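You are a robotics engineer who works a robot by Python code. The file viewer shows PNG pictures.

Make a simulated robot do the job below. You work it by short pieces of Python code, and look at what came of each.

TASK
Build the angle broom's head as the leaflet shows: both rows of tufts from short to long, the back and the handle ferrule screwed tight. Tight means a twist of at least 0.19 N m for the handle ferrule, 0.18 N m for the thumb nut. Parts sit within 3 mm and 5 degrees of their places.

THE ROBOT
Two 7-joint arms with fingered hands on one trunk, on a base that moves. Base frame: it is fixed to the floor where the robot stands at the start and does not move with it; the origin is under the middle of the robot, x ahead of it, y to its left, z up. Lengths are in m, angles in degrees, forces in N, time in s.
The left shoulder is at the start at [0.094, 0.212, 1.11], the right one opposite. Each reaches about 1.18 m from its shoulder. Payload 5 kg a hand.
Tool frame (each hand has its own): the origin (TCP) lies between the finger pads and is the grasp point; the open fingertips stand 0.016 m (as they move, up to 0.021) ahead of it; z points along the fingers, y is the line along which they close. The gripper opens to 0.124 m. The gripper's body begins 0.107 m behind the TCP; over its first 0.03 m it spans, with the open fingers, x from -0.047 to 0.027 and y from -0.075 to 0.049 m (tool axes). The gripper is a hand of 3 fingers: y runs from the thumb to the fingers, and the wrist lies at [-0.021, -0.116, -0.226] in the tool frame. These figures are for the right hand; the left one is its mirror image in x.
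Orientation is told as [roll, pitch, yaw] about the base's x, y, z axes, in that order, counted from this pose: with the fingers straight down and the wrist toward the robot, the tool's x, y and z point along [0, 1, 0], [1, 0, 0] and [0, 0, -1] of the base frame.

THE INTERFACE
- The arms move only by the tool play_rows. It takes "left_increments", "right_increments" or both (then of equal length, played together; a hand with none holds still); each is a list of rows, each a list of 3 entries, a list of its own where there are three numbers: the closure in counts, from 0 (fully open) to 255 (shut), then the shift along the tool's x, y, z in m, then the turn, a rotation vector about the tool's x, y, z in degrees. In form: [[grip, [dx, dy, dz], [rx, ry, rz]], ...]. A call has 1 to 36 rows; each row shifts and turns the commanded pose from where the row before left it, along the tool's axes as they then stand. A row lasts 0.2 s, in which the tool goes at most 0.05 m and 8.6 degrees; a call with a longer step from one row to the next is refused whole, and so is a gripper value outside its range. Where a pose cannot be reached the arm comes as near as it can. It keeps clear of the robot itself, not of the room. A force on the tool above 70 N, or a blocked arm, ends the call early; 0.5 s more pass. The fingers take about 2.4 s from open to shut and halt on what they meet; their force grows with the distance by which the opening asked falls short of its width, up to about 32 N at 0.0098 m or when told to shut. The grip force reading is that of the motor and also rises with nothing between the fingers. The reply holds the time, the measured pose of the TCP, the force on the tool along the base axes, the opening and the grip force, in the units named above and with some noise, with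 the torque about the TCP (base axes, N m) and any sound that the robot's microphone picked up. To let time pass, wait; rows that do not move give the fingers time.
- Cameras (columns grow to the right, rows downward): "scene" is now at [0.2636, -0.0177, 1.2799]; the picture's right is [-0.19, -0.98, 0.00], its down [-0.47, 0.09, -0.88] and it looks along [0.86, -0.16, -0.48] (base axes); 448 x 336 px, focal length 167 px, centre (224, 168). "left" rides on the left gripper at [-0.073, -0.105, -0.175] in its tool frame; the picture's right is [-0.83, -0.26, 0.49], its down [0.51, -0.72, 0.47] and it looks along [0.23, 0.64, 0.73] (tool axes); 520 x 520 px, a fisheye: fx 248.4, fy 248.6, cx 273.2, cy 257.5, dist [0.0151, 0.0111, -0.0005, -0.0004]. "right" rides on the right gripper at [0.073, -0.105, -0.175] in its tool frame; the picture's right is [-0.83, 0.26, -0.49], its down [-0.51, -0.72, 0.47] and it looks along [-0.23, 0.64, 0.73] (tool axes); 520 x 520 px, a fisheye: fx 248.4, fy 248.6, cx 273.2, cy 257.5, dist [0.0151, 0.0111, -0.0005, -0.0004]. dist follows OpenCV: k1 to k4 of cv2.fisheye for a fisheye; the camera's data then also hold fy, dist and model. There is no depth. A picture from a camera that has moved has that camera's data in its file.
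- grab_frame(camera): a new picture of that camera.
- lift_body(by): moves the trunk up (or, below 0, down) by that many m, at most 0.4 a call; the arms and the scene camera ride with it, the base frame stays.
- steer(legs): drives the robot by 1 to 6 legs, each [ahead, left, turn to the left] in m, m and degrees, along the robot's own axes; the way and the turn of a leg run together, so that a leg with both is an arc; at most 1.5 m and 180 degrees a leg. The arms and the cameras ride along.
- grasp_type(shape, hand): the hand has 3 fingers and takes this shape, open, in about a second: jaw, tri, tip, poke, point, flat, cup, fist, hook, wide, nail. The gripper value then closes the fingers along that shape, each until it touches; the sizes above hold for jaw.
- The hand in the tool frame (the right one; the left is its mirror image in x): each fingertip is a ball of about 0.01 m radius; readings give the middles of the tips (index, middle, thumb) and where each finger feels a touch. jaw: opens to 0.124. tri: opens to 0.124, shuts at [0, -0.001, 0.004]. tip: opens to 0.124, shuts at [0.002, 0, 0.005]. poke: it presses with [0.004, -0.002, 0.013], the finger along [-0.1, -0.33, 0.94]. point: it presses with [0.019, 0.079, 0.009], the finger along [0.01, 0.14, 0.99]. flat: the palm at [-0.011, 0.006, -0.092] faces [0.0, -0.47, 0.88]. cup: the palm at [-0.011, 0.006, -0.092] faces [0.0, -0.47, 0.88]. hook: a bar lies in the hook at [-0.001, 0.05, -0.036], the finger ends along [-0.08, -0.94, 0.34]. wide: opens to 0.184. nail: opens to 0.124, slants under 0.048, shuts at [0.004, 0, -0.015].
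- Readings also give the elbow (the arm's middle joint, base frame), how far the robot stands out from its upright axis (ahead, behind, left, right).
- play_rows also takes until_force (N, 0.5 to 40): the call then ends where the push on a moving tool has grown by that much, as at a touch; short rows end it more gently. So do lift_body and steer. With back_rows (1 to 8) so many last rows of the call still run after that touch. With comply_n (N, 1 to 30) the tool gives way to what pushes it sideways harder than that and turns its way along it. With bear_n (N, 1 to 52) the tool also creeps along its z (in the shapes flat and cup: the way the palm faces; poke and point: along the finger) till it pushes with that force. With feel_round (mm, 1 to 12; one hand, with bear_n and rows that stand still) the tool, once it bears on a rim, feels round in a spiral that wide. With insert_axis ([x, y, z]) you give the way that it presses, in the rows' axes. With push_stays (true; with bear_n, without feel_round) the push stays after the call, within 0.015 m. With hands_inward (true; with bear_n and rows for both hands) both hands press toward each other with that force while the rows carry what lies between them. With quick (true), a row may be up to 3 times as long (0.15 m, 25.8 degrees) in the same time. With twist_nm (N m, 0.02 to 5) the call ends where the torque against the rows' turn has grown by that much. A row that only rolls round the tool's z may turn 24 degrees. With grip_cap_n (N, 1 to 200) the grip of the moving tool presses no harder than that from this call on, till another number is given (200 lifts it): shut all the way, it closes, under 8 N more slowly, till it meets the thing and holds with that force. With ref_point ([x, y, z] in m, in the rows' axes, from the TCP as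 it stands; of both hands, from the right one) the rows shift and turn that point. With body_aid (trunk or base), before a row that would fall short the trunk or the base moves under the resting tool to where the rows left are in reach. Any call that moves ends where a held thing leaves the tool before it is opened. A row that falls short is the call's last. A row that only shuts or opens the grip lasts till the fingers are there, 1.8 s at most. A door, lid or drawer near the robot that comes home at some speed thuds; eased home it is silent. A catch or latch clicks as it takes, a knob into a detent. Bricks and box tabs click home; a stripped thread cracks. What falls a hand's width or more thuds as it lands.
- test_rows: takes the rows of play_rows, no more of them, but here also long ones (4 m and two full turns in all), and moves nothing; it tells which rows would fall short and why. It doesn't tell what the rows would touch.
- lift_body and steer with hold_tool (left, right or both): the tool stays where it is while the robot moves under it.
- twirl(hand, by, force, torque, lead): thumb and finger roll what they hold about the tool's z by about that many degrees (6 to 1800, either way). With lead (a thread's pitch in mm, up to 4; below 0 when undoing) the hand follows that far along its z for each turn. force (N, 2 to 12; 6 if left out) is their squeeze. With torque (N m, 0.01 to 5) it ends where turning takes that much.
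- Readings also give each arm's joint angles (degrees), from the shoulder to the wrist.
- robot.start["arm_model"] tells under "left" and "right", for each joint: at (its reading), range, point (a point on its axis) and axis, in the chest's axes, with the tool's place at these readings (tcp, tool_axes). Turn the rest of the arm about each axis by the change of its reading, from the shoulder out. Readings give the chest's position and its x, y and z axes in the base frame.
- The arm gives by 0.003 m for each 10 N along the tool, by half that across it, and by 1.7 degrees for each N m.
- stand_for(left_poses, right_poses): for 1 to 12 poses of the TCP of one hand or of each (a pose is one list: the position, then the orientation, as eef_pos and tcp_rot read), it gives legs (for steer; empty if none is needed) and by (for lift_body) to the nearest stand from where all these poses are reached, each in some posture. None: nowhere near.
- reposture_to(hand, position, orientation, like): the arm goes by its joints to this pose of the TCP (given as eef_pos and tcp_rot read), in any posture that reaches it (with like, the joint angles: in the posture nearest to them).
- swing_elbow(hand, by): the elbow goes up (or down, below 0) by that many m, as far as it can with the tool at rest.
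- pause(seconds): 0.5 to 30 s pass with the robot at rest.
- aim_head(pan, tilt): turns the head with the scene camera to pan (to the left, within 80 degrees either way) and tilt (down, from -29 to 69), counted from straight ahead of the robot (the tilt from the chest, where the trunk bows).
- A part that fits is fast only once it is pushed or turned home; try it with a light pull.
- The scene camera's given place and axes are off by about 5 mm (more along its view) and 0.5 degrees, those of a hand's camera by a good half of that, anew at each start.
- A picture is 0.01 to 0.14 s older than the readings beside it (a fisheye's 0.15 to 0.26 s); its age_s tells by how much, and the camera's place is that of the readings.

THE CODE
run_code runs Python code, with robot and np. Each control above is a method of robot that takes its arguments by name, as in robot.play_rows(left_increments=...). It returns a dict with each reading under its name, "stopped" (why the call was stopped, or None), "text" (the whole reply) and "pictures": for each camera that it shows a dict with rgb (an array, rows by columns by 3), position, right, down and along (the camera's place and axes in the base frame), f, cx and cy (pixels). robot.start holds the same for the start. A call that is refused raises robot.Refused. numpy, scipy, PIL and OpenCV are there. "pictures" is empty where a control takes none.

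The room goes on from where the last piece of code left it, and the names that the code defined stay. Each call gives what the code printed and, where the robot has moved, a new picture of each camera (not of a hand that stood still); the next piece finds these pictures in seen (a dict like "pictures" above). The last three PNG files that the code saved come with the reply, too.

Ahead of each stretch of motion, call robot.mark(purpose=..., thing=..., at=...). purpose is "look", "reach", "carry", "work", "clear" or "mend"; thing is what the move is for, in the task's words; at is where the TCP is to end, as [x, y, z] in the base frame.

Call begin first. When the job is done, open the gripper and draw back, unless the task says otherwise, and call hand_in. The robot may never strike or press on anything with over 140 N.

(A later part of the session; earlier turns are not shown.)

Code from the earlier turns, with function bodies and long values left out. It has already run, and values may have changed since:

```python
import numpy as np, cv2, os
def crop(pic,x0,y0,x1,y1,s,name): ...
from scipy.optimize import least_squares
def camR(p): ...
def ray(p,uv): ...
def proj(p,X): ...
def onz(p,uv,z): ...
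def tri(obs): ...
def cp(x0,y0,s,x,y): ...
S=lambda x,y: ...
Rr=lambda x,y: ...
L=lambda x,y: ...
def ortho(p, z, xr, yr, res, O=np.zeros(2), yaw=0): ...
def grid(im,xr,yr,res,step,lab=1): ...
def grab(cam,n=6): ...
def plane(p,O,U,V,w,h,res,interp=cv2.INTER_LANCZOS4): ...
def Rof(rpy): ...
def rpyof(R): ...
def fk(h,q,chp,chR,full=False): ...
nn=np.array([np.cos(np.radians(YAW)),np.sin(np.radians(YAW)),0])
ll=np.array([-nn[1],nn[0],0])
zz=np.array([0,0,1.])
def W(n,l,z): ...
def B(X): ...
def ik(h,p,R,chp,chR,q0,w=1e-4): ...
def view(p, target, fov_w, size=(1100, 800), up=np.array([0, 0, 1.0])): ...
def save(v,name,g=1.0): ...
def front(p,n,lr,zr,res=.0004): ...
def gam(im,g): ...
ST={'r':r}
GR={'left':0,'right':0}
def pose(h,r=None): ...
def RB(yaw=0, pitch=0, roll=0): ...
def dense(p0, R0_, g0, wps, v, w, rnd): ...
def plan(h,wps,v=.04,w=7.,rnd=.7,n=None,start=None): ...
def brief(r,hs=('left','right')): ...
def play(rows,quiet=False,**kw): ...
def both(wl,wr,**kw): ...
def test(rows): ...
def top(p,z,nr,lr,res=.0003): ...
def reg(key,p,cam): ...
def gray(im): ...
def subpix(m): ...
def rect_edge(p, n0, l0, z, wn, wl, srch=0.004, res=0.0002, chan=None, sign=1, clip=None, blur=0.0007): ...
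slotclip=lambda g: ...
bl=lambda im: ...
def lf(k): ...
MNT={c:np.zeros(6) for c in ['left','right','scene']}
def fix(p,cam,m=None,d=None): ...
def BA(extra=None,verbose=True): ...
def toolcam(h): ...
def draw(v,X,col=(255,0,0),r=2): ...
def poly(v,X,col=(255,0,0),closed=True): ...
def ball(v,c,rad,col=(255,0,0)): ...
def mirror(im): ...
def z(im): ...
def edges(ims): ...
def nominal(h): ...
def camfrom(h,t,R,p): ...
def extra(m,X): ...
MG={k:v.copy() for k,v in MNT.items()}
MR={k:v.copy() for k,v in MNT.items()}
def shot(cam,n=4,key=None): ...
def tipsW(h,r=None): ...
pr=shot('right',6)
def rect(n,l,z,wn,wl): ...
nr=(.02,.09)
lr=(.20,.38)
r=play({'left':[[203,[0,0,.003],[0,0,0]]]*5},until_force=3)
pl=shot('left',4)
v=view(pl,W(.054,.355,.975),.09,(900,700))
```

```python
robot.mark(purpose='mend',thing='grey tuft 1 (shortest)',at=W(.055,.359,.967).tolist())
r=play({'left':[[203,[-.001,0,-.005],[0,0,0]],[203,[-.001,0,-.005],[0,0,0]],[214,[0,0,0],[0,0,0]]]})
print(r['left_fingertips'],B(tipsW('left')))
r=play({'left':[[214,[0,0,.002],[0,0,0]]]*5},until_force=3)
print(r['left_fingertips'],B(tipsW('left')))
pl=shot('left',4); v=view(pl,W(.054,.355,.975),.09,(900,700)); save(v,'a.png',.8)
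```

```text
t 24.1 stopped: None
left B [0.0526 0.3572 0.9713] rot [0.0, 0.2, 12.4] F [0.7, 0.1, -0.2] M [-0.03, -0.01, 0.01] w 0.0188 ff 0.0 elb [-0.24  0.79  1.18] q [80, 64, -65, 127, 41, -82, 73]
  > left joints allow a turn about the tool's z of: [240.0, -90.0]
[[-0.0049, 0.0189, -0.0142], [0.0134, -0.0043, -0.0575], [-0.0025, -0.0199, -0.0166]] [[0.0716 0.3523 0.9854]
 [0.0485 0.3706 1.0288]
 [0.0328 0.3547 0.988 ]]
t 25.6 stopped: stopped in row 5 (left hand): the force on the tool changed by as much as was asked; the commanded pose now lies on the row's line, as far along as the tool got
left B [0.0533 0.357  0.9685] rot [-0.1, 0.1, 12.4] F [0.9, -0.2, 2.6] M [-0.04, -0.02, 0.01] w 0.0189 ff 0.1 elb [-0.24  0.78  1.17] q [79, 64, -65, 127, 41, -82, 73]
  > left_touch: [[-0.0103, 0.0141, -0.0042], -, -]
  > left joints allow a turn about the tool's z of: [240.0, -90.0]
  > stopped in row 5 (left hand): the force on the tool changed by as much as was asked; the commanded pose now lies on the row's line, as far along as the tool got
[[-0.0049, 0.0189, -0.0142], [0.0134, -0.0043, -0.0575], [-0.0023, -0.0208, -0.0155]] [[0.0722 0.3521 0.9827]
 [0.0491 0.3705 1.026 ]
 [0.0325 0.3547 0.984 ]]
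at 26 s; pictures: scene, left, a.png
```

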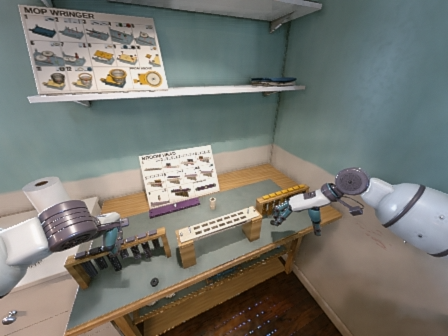

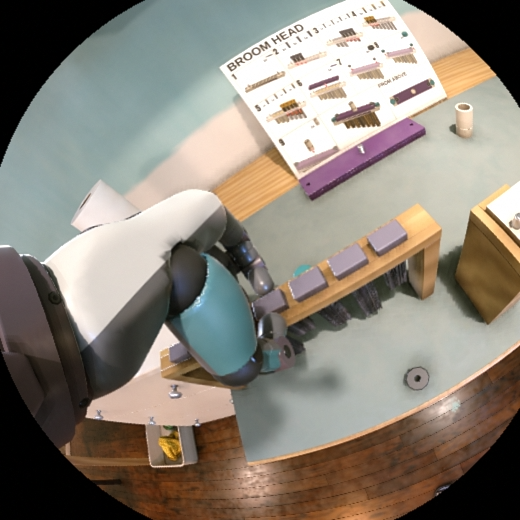

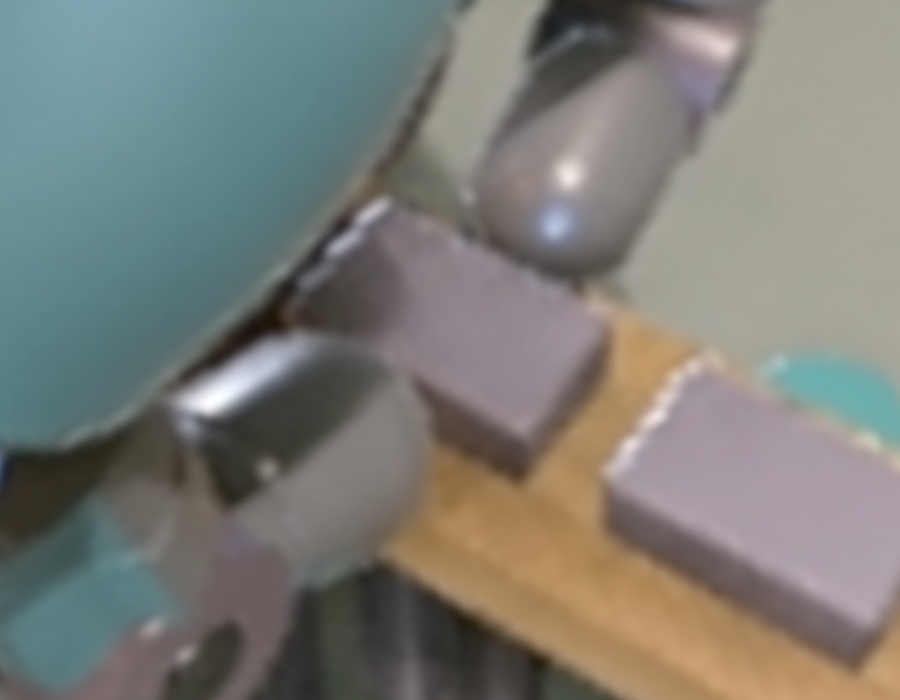

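```python
robot.mark(purpose='reach',thing='grey tuft 1 (shortest)',at=W(.054,.358,.968).tolist())
r=play({'left':[[255,[0,0,0],[0,0,0]]]},grip_cap_n=8,bear_n=2)
print(r['left_fingertips'],B(tipsW('left')))
pl=shot('left',4); v=view(pl,W(.054,.355,.975),.09,(900,700)); save(v,'a.png',.8)
```

```text
t 27.2 stopped: None
left B [0.0538 0.3573 0.9669] rot [-0.1, 0.1, 12.5] F [0.9, 1.3, 1.9] M [-0.03, -0.03, 0.01] w 0.0129 ff 7.9 elb [-0.24  0.79  1.17] q [79, 64, -65, 127, 40, -82, 73]
  > left_touch: [[-0.0053, 0.0096, -0.0111], -, [-0.0031, -0.0085, -0.0144]]
  > left joints allow a turn about the tool's z of: [240.0, -90.0]
[[-0.0054, 0.0167, -0.0143], [0.0135, -0.0054, -0.0683], [-0.0032, -0.0169, -0.0166]] [[0.0705 0.3519 0.9812]
 [0.0485 0.3709 1.0352]
 [0.0369 0.3541 0.9835]]
at 27 s; pictures: scene, left, a.png
```

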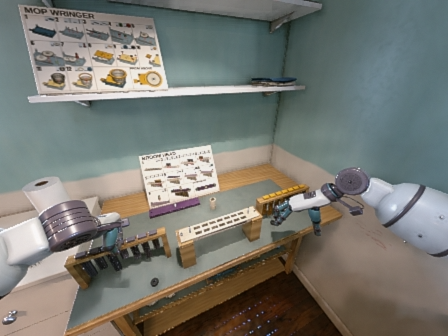

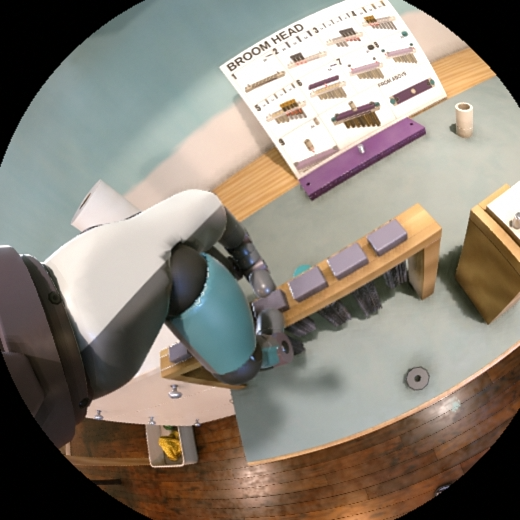

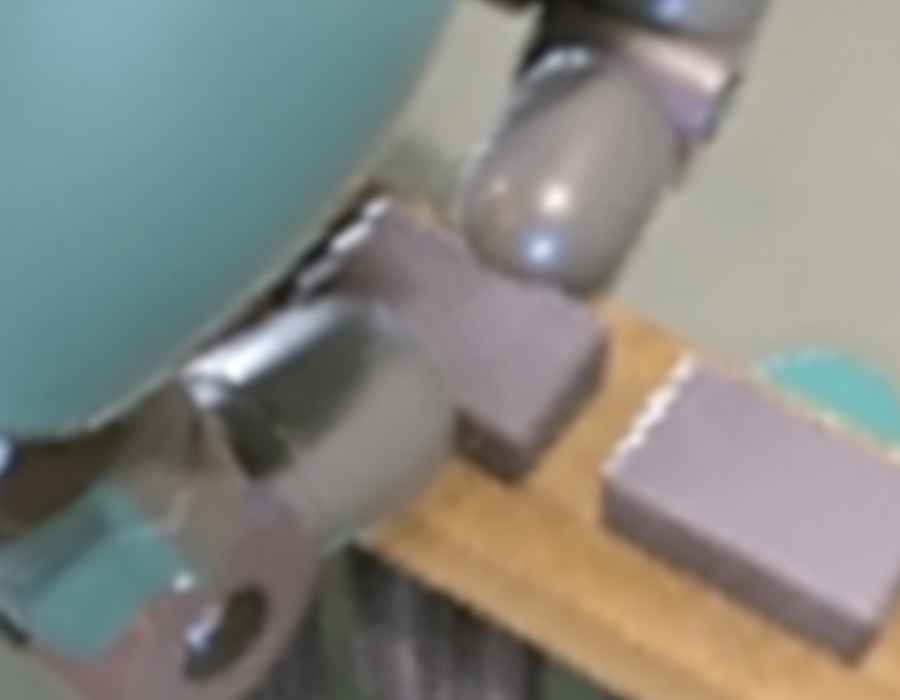

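```python
robot.mark(purpose='carry',thing='grey tuft 1 (shortest)',at=W(.0138,.095,.97).tolist())
r=play({'left':[[255,[0,0,-.004],[0,0,0]],[255,[0,0,-.008],[0,0,0]],[255,[0,0,-.008],[0,0,0]]]})
print(r['left_fingertips'],B(tipsW('left')))
pl=shot('left',4); v=view(pl,W(.054,.355,.98),.11,(900,700)); save(v,'a.png',.8)
pr=shot('right',6); v=view(pr,W(.054,.355,.98),.16,(900,700)); save(v,'b.png',.7)
```

```text
t 28.2 stopped: None
left B [0.0534 0.3582 0.9855] rot [0.0, 0.2, 12.4] F [0.3, -0.6, 0.0] M [0.01, -0.02, 0.03] w 0.0125 ff 7.4 elb [-0.23  0.79  1.18] q [80, 64, -64, 127, 42, -83, 72]
  > left_touch: [[-0.004, 0.008, -0.0121], -, [-0.003, -0.0089, -0.0147]]
  > left joints allow a turn about the tool's z of: [240.0, -90.0]
[[-0.0054, 0.0167, -0.0143], [0.0134, -0.0032, -0.0712], [-0.0032, -0.0169, -0.0166]] [[0.0701 0.3528 0.9997]
 [0.0504 0.3716 1.0567]
 [0.0365 0.355  1.0022]]
at 28 s; pictures: scene, left, a.png, b.png
```

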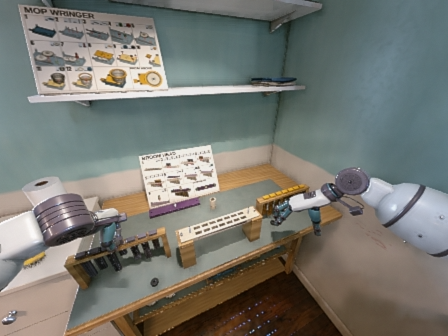

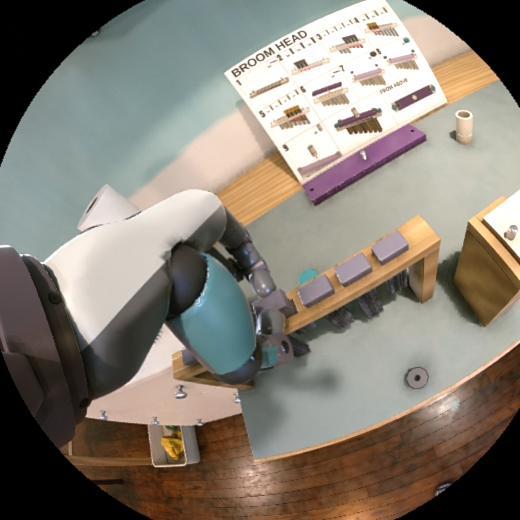

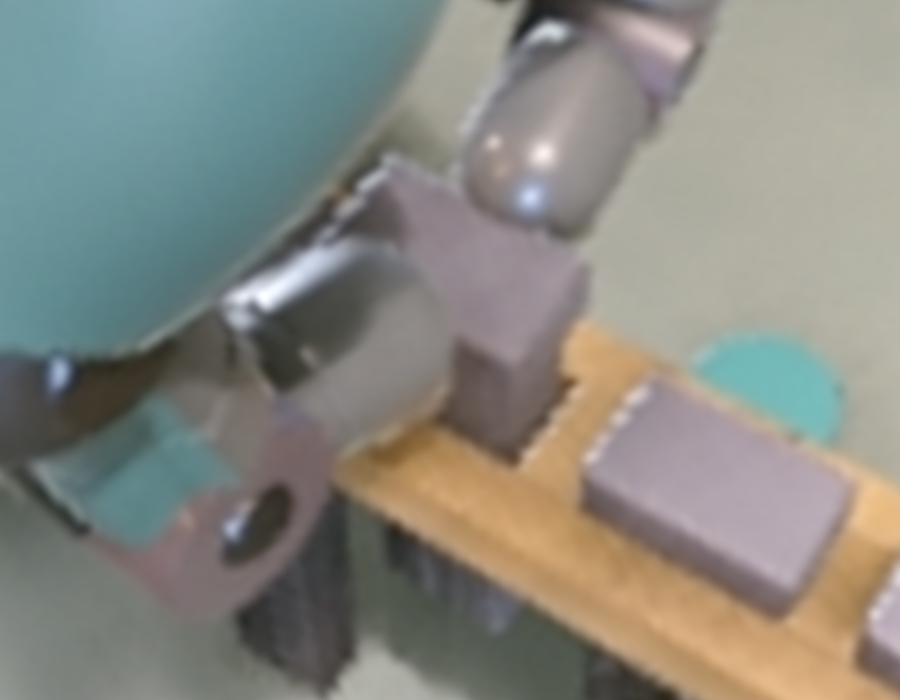

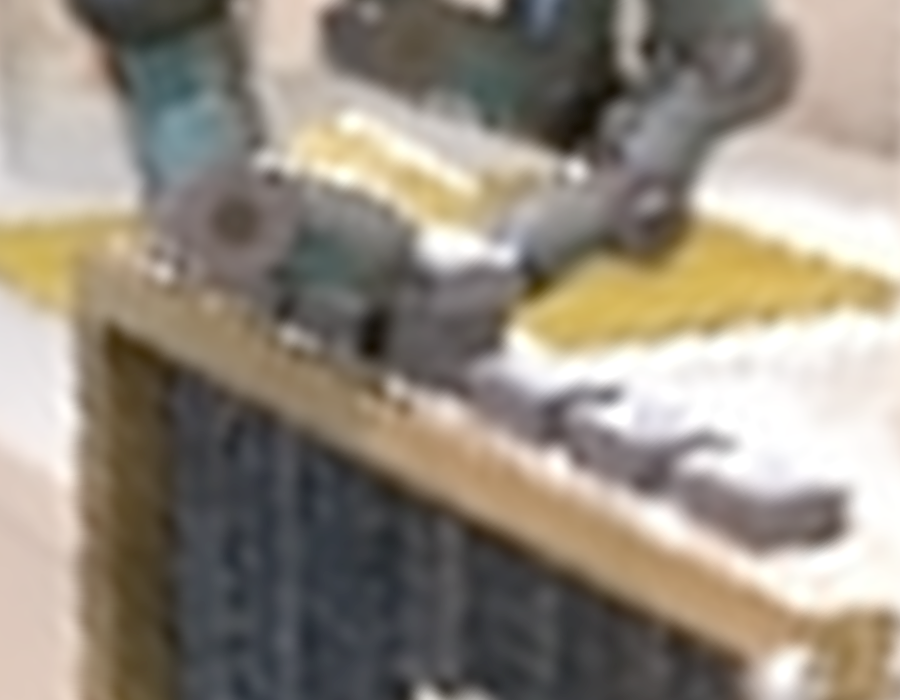

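```python
v=view(pl,W(.054,.355,.98),.11,(900,700))
for z in [.9965]: print('head corners',[(B(onz(v,u,z))*1000).round(1) for u in [(392,158),(588,268),(510,362)]])
print('slot',[(B(onz(v,u,.9713))*1000).round(1) for u in [(517,463),(577,385)]])
print('tip',[(B(onz(v,(500,632),z))*1000).round(1) for z in [.915,.92,.925]])
sc=shot('scene',8)
v2=view(pl,W(.05,.35,.93),.10,(900,800)); save(v2,'a.png',.6)
v3=view(pr,W(.05,.35,.93),.25,(900,800)); save(v3,'b.png',.5)
```

```text
head corners [array([ 64. , 370. , 996.5]), array([ 62.9, 341.9, 996.5]), array([ 47. , 342.4, 996.5])]
slot [array([ 49.5, 342.1, 971.3]), array([ 63.4, 341.9, 971.3])]
tip [array([ 52.3, 344.8, 915. ]), array([ 50.2, 343.7, 920. ]), array([ 48.2, 342.5, 925. ])]
at 28 s; pictures: a.png, b.png
```

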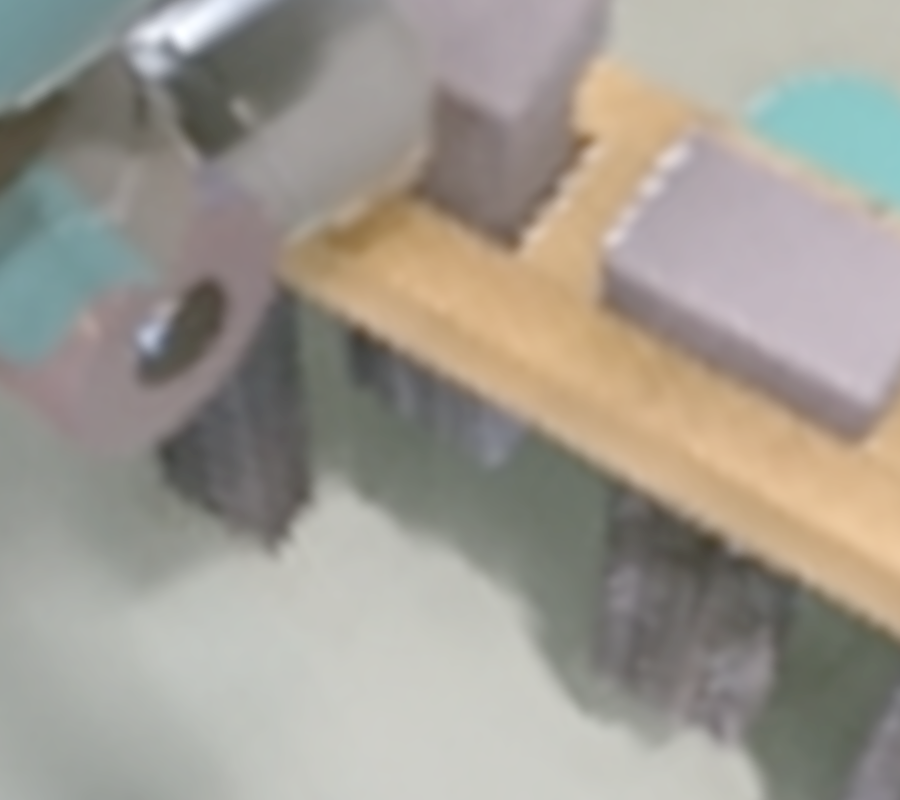

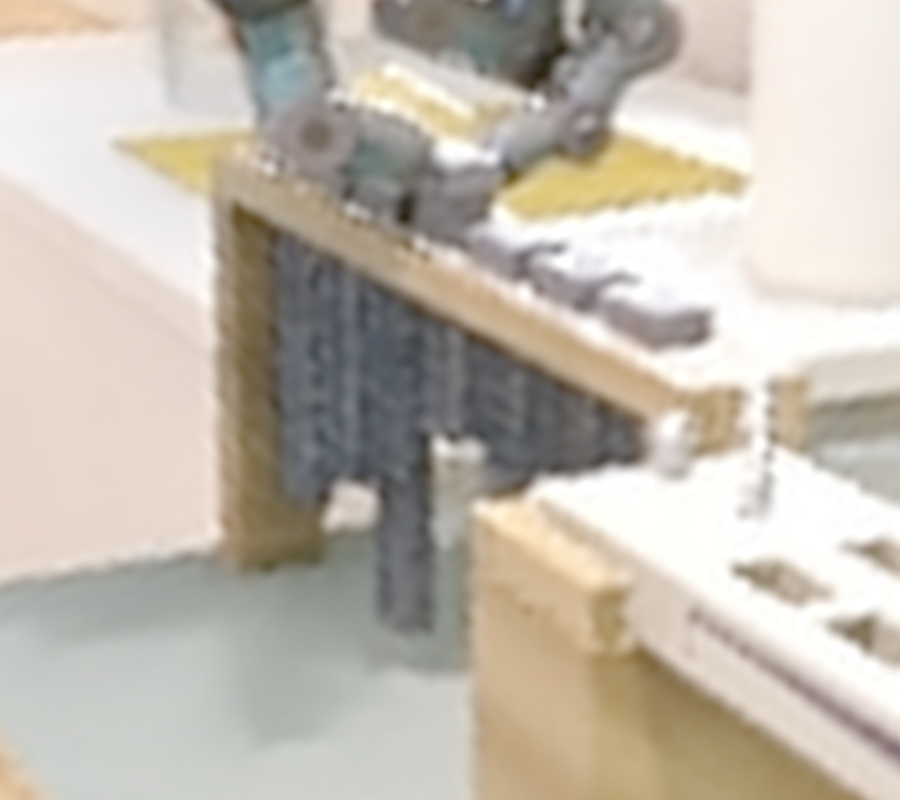

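```python
p,_=pose('left'); b=B(p)
rows={'left':plan('left',[(W(b[0],b[1],1.075),RB(),255,.016),(W(.052,.33,1.092),RB(),255,.025),(W(.025,.12,1.092),RB(),255,.04),(W(.0117,.0938,1.075),RB(),255,.025),(W(.0117,.0938,1.052),RB(),255,.015)],rnd=.6)}
print(len(rows['left']))
r=play(rows)
pl=shot('left',6,'l5'); pr=shot('right',6,'r5')
SL=lambda row,i:(.0137-.0248*row,.0916-.031*i)
vl=view(pl,W(.0137,.0916,.99),.10,(800,800)); vr=view(pr,W(.0137,.0916,1.0),.13,(800,800))
for v in (vl,vr):
    for row in (0,1):
        for i in range(3): poly(v,rect(*SL(row,i),.9725,.013,.0245))
save(np.hstack([vl['rgb'],vr['rgb']]),'a.png',.8)
```

```text
18
t 32.3 stopped: None
left B [0.0129 0.0907 1.0499] rot [0.2, -0.3, 12.4] F [-0.1, 0.1, 0.2] M [-0.05, -0.03, 0.0] w 0.0124 ff 7.7 elb [-0.08  0.55  1.19] q [98, 31, -77, 120, 44, -104, 90]
  > left_touch: [[-0.0046, 0.0088, -0.0125], -, [-0.0047, -0.01, -0.0139]]
  > left joints allow a turn about the tool's z of: [260.0, -80.0]
at 32 s; pictures: scene, left, a.png
```

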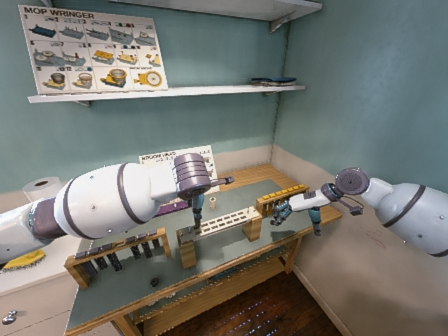

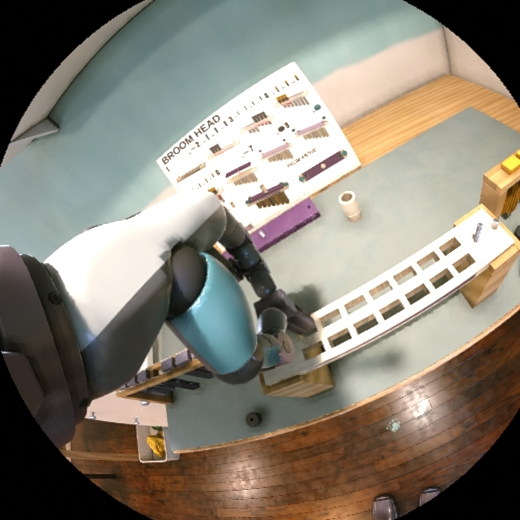

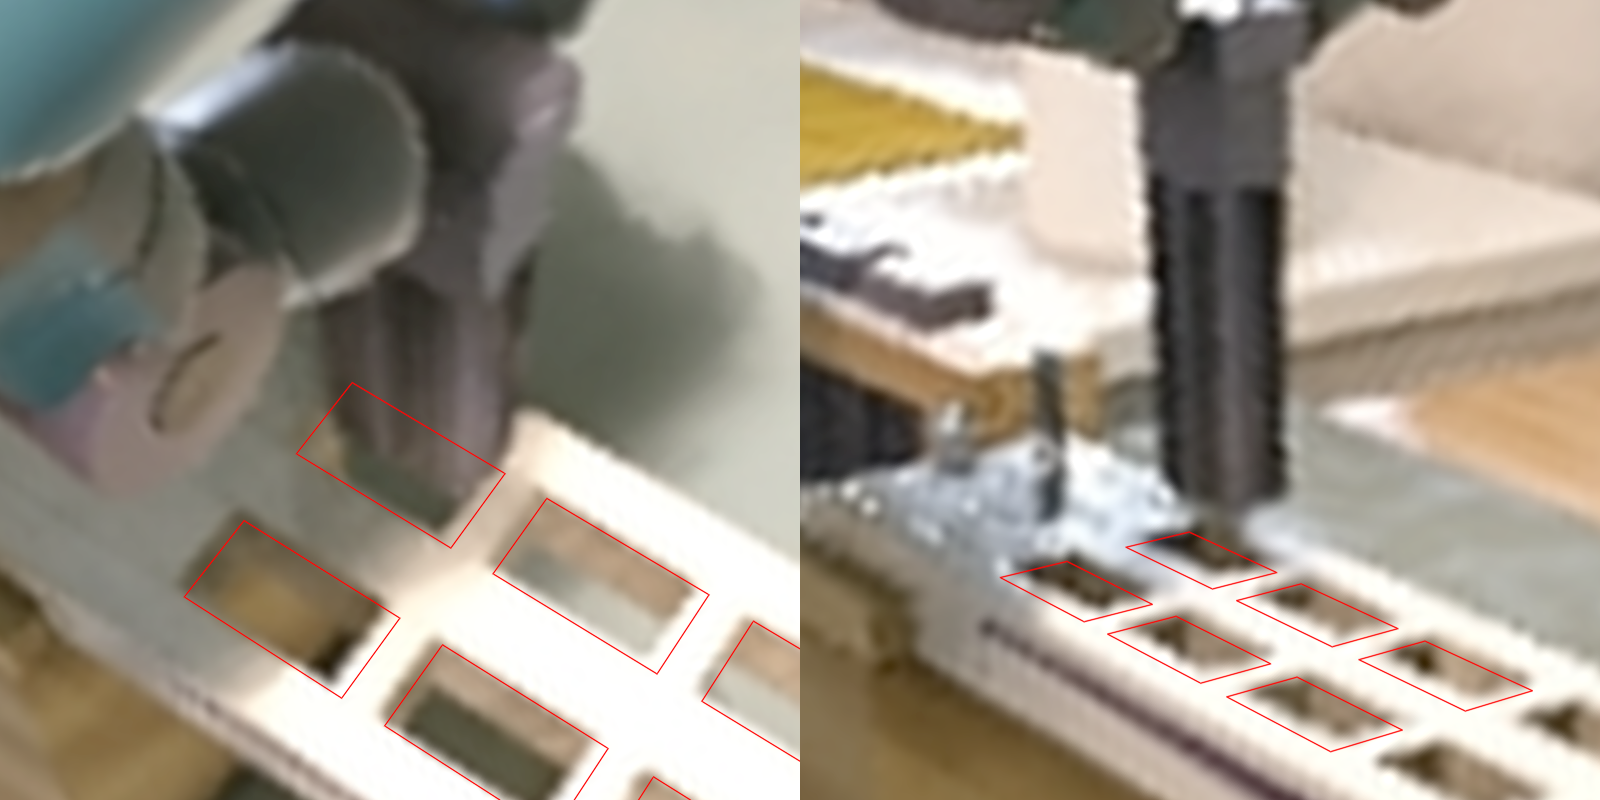

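```python
ZP=.9722
def slots_in(p,ids,verbose=False):
    d=[]
    for row,i in ids:
        n0,l0=SL(row,i); n_,l_,s=rect_edge(p,n0,l0,ZP,.0125,.024,.004,clip=slotclip)
        if s>0: d.append((row,i,n_-n0,l_-l0,s))
    d=np.array(d)
    if verbose: print((d[:,2:4].T*1000).round(1))
    return d
ids=[(r_,i) for r_ in (0,1) for i in range(1,7)]
dl_=slots_in(pl,ids,True); dr_=slots_in(pr,ids,True)
nr=(-.035,.035);lr=(.02,.17)
save(np.vstack([grid(top(pl,ZP,nr,lr,.00015),nr,lr,.00015,.01),grid(top(pr,ZP,nr,lr,.00015),nr,lr,.00015,.01)]),'a.png')
```

```text
[[ 0.9  0.8  0.6  0.4  0.2 -0.3  0.3  0.1 -0.  -0.1 -0.3 -0.5]
 [ 1.6  1.8  1.5  1.4  1.3  1.5  1.8  1.6  1.7  1.7  1.6  1.6]]
[[3.7 3.7 3.5 3.3 3.4 3.4 3.3 3.2 3.  2.3 2.9 3.1]
 [2.2 2.7 2.2 2.  2.3 1.8 3.2 2.3 2.3 1.8 2.3 1.3]]
at 32 s; pictures: a.png
```

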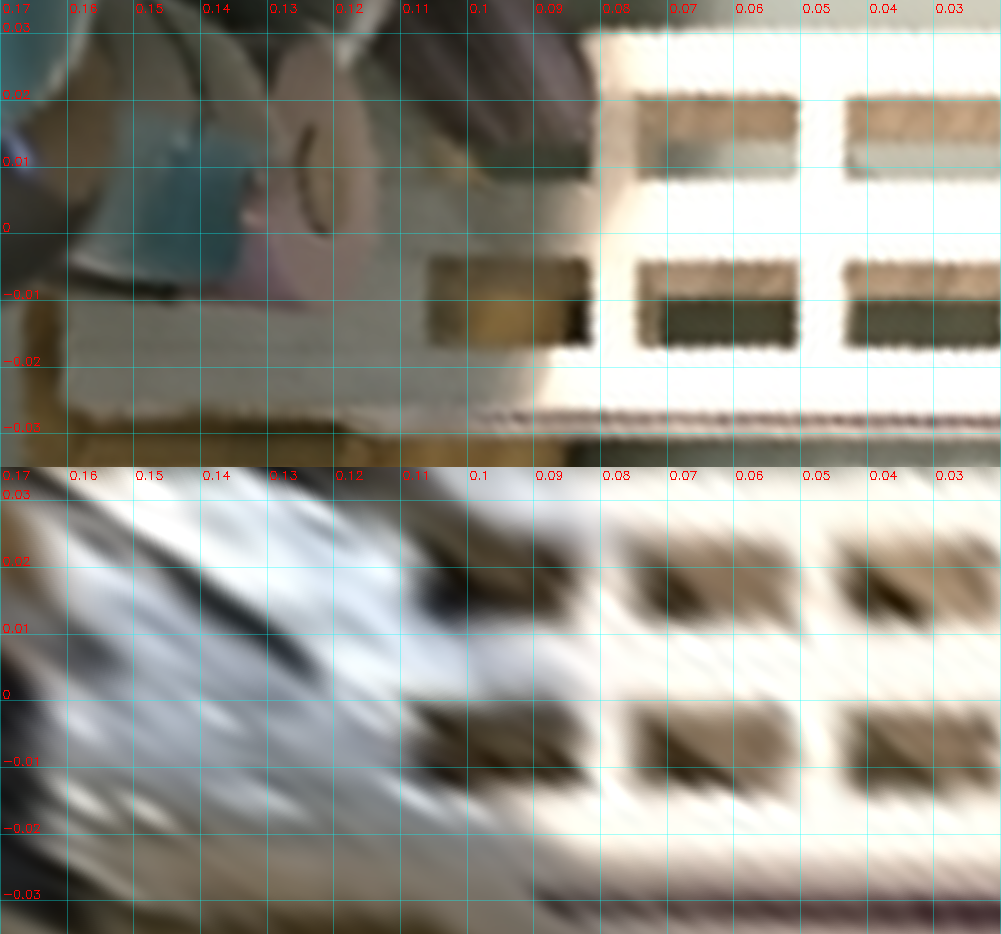

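```python
SL=lambda row,i:(.0146-.0251*row-.00019*i,.0932-.031*i)
def align(p,ids):
    d=slots_in(p,ids); m=np.median(d[:,2:4],0); q=dict(p); q['position']=p['position']-m[0]*nn-m[1]*ll
    print('align',(m*1000).round(1),'spread',(d[:,2:4].std(0)*1000).round(1)); return q
def tuft_boxes(head,tip,yaw):
    head=W(*head);tip=W(*tip); a=(head-tip); Lh=np.linalg.norm(a); a/=Lh
    e=np.cos(np.radians(yaw))*ll-np.sin(np.radians(yaw))*nn; e=e-a*(e@a); e/=np.linalg.norm(e); f=np.cross(e,a)
    out=[]
    for d0,d1,wl,wn in [(0,.008,.0283,.0172),(.008,.028,.023,.012),(.028,Lh,.0205,.0098)]:
        out.append(np.array([[head-a*d+e*sl*wl/2+f*sn*wn/2 for sn,sl in[(1,1),(1,-1),(-1,-1),(-1,1)]] for d in(d0,d1)]))
    return out
def draw_tuft(v,head,tip,yaw,col=(0,255,0)):
    for bx in tuft_boxes(head,tip,yaw):
        u=proj(v,bx.reshape(-1,3)).astype(np.float32); h=cv2.convexHull(u)
        cv2.polylines(v['rgb'],[(h*16).round().astype(np.int32)],True,col,1,cv2.LINE_AA,4)
    poly(v,tuft_boxes(head,tip,yaw)[0][0],col)
def show(pa,pb,row,i,model=None,name='a.png',zc=1.01,wa=.09,wb=.125,g=.7):
    vs=[view(pa,W(*SL(row,i),zc-.015),wa,(800,900)),view(pb,W(*SL(row,i),zc),wb,(800,900))]
    out=[]
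    for v in vs:
        v=dict(v); v['rgb']=gam(v['rgb'],g); poly(v,rect(*SL(row,i),ZP,.0133,.0245))
        if model: draw_tuft(v,*model)
        out.append(v['rgb'])
    save(np.hstack(out),name); return vs
pla=align(pl,ids); pra=align(pr,ids)
vs=show(pla,pra,0,0,((.0149,.0885,1.0609),(.0149,.0905,.9835),0))
```

```text
align [ 0. -0.] spread [0.1 0.1]
align [3.2 0.6] spread [0.3 0.4]
at 32 s; pictures: a.png
```

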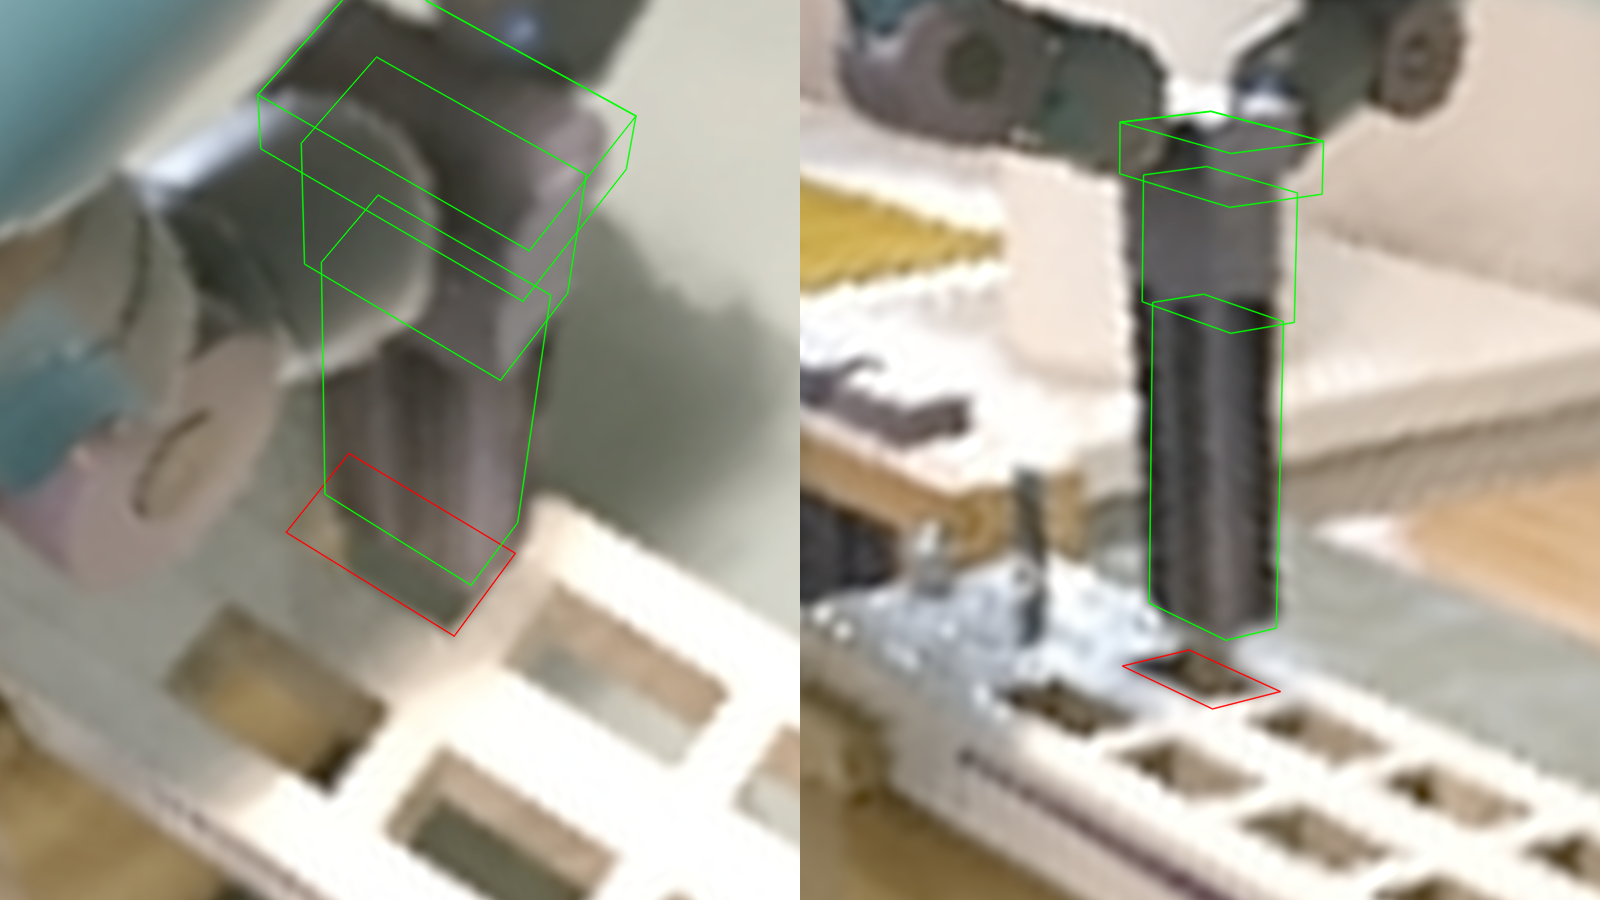

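```python
from scipy.optimize import minimize
from scipy.ndimage import map_coordinates
DIM=dict(bl=.022,bn=.011,sl=.023,sn=.012,sd=.027)
def tuft_boxes(head,tip,yaw):
    head=W(*head);tip=W(*tip); a=(head-tip); Lh=np.linalg.norm(a); a/=Lh
    e=np.cos(np.radians(yaw))*ll-np.sin(np.radians(yaw))*nn; e=e-a*(e@a); e/=np.linalg.norm(e); f=np.cross(e,a)
    out=[]
    for d0,d1,wl,wn in [(0,.008,.0283,.0172),(.008,DIM['sd'],DIM['sl'],DIM['sn']),(DIM['sd'],Lh,DIM['bl'],DIM['bn'])]:
        out.append(np.array([[head-a*d+e*sl*wl/2+f*sn*wn/2 for sn,sl in[(1,1),(1,-1),(-1,-1),(-1,1)]] for d in(d0,d1)]))
    return out
def grads(p,s):
    im=np.log(p['rgb'].astype(np.float32)+12); im=cv2.resize(im,None,fx=2,fy=2,interpolation=cv2.INTER_CUBIC); im=cv2.GaussianBlur(im,(0,0),2*s)
    return cv2.Sobel(im,cv2.CV_32F,1,0)/4*s**.5,cv2.Sobel(im,cv2.CV_32F,0,1)/4*s**.5
def edge_score(p,G,segs,mask=None):
    t=np.linspace(.08,.92,14)[None,:,None]; A=np.array([s[0] for s in segs])[:,None];Bb=np.array([s[1] for s in segs])[:,None]; w=np.array([s[2] for s in segs])
    u=proj(p,A+(Bb-A)*t); d=u[:,-1]-u[:,0]; d/=np.linalg.norm(d,axis=1,keepdims=True)+1e-9
    mx=(u[...,0]*2+.5).astype(np.float32);my=(u[...,1]*2+.5).astype(np.float32)
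    def sm(g): return np.stack([map_coordinates(g[...,c],[my,mx],order=1) for c in range(3)],-1)
    gn=sm(G[0])*-d[:,1,None,None]+sm(G[1])*d[:,0,None,None]
    sc=np.log1p(np.sqrt((gn**2).mean(-1))/.05)
    return (sc.mean(1)*w).sum()
def tuft_segs(p,model,own):
    hd,sh,br=tuft_boxes(*model); c=B(p['position'])-np.array(model[1])
    sn=1 if c[0]>0 else -1; sl=1 if c[1]>0 else -1
    ix={(1,1):0,(1,-1):1,(-1,-1):2,(-1,1):3}; near=ix[sn,sl]; A=ix[-sn,sl]; Bc=ix[sn,-sl]
    mid=lambda a,b,t:a+(b-a)*t
    segs=[(br[1][near],br[1][A],.6),(br[1][near],br[1][Bc],1),(br[0][A],br[1][A],1.5),(sh[0][A],sh[1][A],.6)]
    if own: segs+=[(mid(br[0][Bc],br[1][Bc],.55),br[1][Bc],.5),(hd[0][A],hd[1][A],.4),(hd[1][A],mid(hd[1][A],hd[1][near],.4),.3),(hd[0][A],mid(hd[0][A],hd[0][ix[-sn,-sl]],.25),.4),(hd[0][A],hd[0][near],.3),(sh[1][near],sh[1][A],.3)]
    else: segs+=[(br[0][Bc],br[1][Bc],1.5),(sh[0][Bc],sh[1][Bc],.6),(hd[0][near],hd[0][A],.3),(sh[1][near],sh[1][A],.2)]
    return segs
def fit_tuft(po,pv,head0,Ln,tries=5,dims=False):
    head0=np.array(head0); Gs={s:(grads(po,s),grads(pv,s)) for s in (1.4,.6)}
    def mk(x): return (head0+x[:3]*1e-3, head0+np.array([x[3],x[4],x[2]+x[5]])*1e-3-[0,0,Ln], x[6])
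    def f(x,s):
        if dims: DIM.update(bl=.022+x[7]*1e-3,bn=.011+x[8]*1e-3)
        m=mk(x); return -edge_score(po,Gs[s][0],tuft_segs(po,m,True))-edge_score(pv,Gs[s][1],tuft_segs(pv,m,False))+.04*(x[:3]**2).sum()+.04*x[5]**2+.03*x[6]**2
    # coarse search of the tip
    N=9 if dims else 7; c=[]
    for a in np.arange(-12,12.1,1.5):
        for b in np.arange(-12,12.1,1.5):
            x=np.zeros(N);x[3]=a;x[4]=b;c.append((f(x,1.4),a,b))
    c.sort(); best=None
    for _,a,b in c[:tries]:
        x=np.zeros(N);x[3]=a;x[4]=b
        for s in (1.4,.6): o=minimize(f,x,args=(s,),method='Nelder-Mead',options=dict(initial_simplex=np.vstack([x,x+np.eye(N)*(1.2 if s>1 else .5)]),xatol=.05,fatol=1e-3,maxfev=500)); x=o.x
        if best is None or o.fun<best.fun: best=o
    f(best.x,.6); m=mk(best.x); print('fit',round(best.fun,2),'head',(m[0]*1000).round(1),'tip',(m[1]*1000).round(1),'yaw',round(m[2],1),'len',round(1000*(m[0][2]-m[1][2]),1)); return m
import time; t0=time.time()
m=fit_tuft(pla,pra,(.0145,.090,1.0615),.077,dims=True); print(DIM,time.time()-t0)
vs=show(pla,pra,0,0,m)
```

```text
fit -20.52 head [  12.3   89.7 1062.9] tip [  9.7  84.4 986.5] yaw -0.2 len 76.5
{'bl': np.float64(0.014454946672710085), 'bn': np.float64(0.014892365328208059), 'sl': 0.023, 'sn': 0.012, 'sd': 0.027} 10.443348169326782
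at 32 s; pictures: a.png
```

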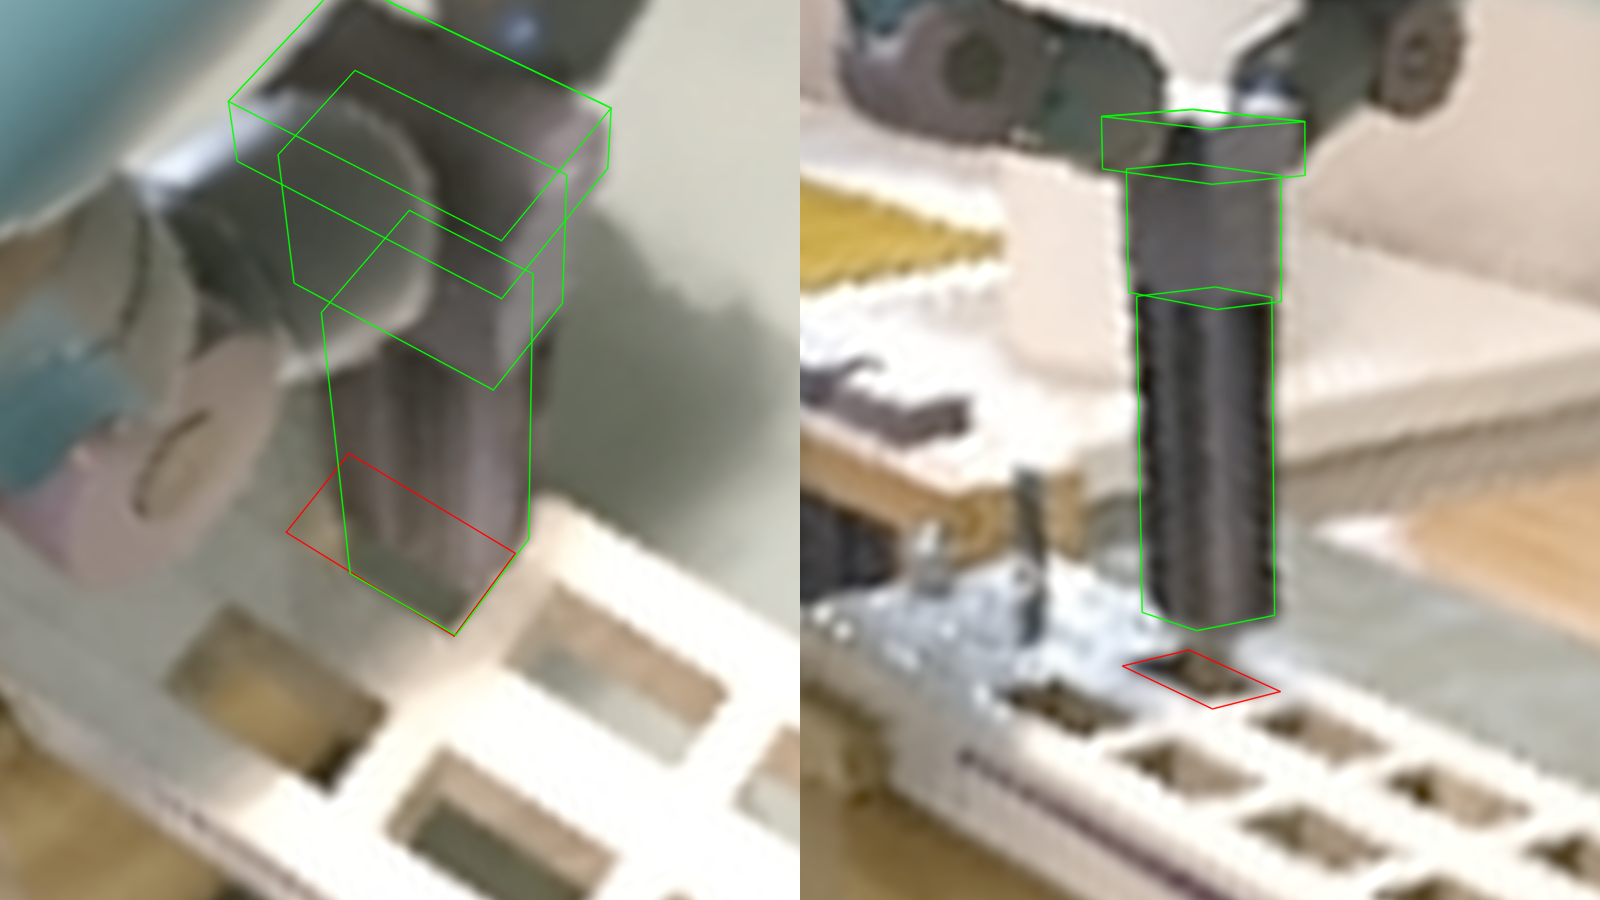

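```python
DIM.update(bl=.022,bn=.011)
IX={'FL':0,'FR':1,'NR':2,'NL':3}; BX={'h':0,'s':1,'b':2}
def solve_tuft(vs,picks,head0,Ln,dims=False,sdL=1.5):
    head0=np.array(head0)
    def mk(x): return (head0+x[:3]*1e-3, head0+np.array([x[3],x[4],x[2]+x[5]])*1e-3-[0,0,Ln], x[6])
    def f(x):
        if dims: DIM.update(bl=.022+x[7]*1e-3,bn=.011+x[8]*1e-3)
        bx=tuft_boxes(*mk(x)); out=[]
        for spec,uv in picks:
            vi=0 if uv[0]<800 else 1; v=vs[vi]; uv=np.array([uv[0]-800*vi,uv[1]],float); b=bx[BX[spec[0]]]; s=4.
            if spec[1] in '01':
                if len(spec)==4: out+=list((proj(v,b[int(spec[1])][IX[spec[2:]]])-uv)/s); continue
                A,Bq=proj(v,b[int(spec[1])][[IX[spec[2:4]],IX[spec[4:6]]]])
            else: A,Bq=proj(v,b[:,IX[spec[2:]]])
            d=(Bq-A)/np.linalg.norm(Bq-A); out.append((d[0]*(uv-A)[1]-d[1]*(uv-A)[0])/s)
        return np.array(out+list(x[:3]/2.5)+[x[5]/sdL,x[6]/3]+list(x[7:]/1.))
    o=least_squares(f,np.zeros(9 if dims else 7)); e=f(o.x); m=mk(o.x)
    print('res',e.round(1)); print('head',(m[0]*1000).round(1),'tip',(m[1]*1000).round(1),'yaw',round(m[2],1),'len',round(1000*(m[0][2]-m[1][2]),1)); return m
picks=[('bvFR',(553,340)),('bvFR',(528,500)),('bvNL',(323,385)),('bvNL',(330,480)),('b1NR',(472,590)),('b1NRNL',(380,540)),('h0FR',(612,120)),('h0FLNL',(300,42)),
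('bvNL',(1136,320)),('bvNL',(1143,590)),('bvFR',(1274,320)),('bvFR',(1277,600)),('b1NRFR',(1250,626)),('h0NRFR',(1260,120))]
m=solve_tuft(vs,picks,(.0145,.090,1.0615),.077,dims=True); print(DIM)
vs=show(pla,pra,0,0,m)
```

```text
res [-2.3  0.7 -1.3 -0.9  1.2  1.4 -0.7  2.   0.5 -1.7  0.5  0.8  0.2  0.7  0.8 -1.6 -1.4 -0.8  1.  -0.8  0.1 -1.6 -0. ]
head [  10.9   88.  1064.1] tip [ 13.7  88.6 985.9] yaw 0.2 len 78.1
{'bl': np.float64(0.02040645424696448), 'bn': np.float64(0.010956266528398102), 'sl': 0.023, 'sn': 0.012, 'sd': 0.027}
at 32 s; pictures: a.png
```

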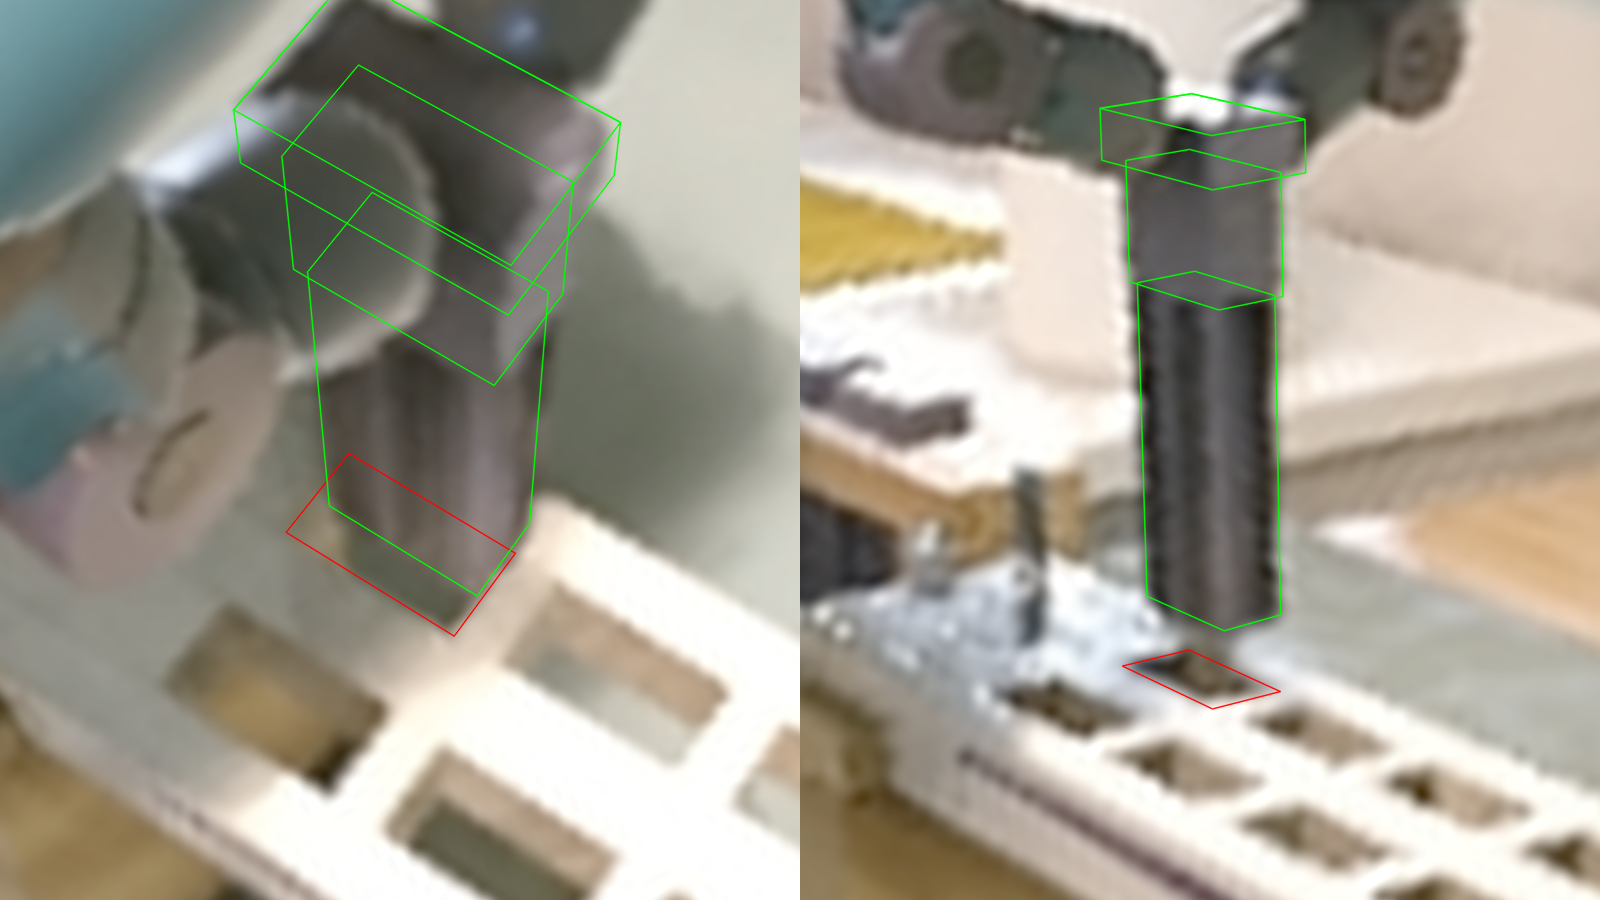

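```python
def drows(h,steps,g=None):
    _,R=pose(h); g=GR[h] if g is None else g
    return [[g,(R.T@(s[0]*nn+s[1]*ll+s[2]*zz)).round(6).tolist(),[0,0,0]] for s in steps]
r=play({'left':drows('left',[(.0009,.003,-.002),(0,.0016,-.004),(0,0,-.005),(0,0,-.005),(0,0,-.005),(0,0,-.005)])},until_force=2)
pl=shot('left',4); pla=align(pl,ids); pr=shot('right',4); pra=align(pr,ids)
vs=show(pla,pra,0,0)
```

```text
t 34.0 stopped: None
left B [0.0121 0.0964 1.0258] rot [0.2, -0.3, 12.4] F [0.0, 0.0, -0.6] M [0.04, 0.03, 0.01] w 0.0116 ff 7.9 elb [-0.08  0.55  1.18] q [96, 32, -78, 120, 42, -103, 90]
  > left_touch: [[-0.0015, 0.0083, -0.0071], -, [0.0005, -0.0098, -0.0072]]
  > left joints allow a turn about the tool's z of: [260.0, -80.0]
align [ 1.6 -0.4] spread [0.2 0.4]
align [3.5 0.7] spread [0.2 0.7]
at 34 s; pictures: scene, left, a.png
```

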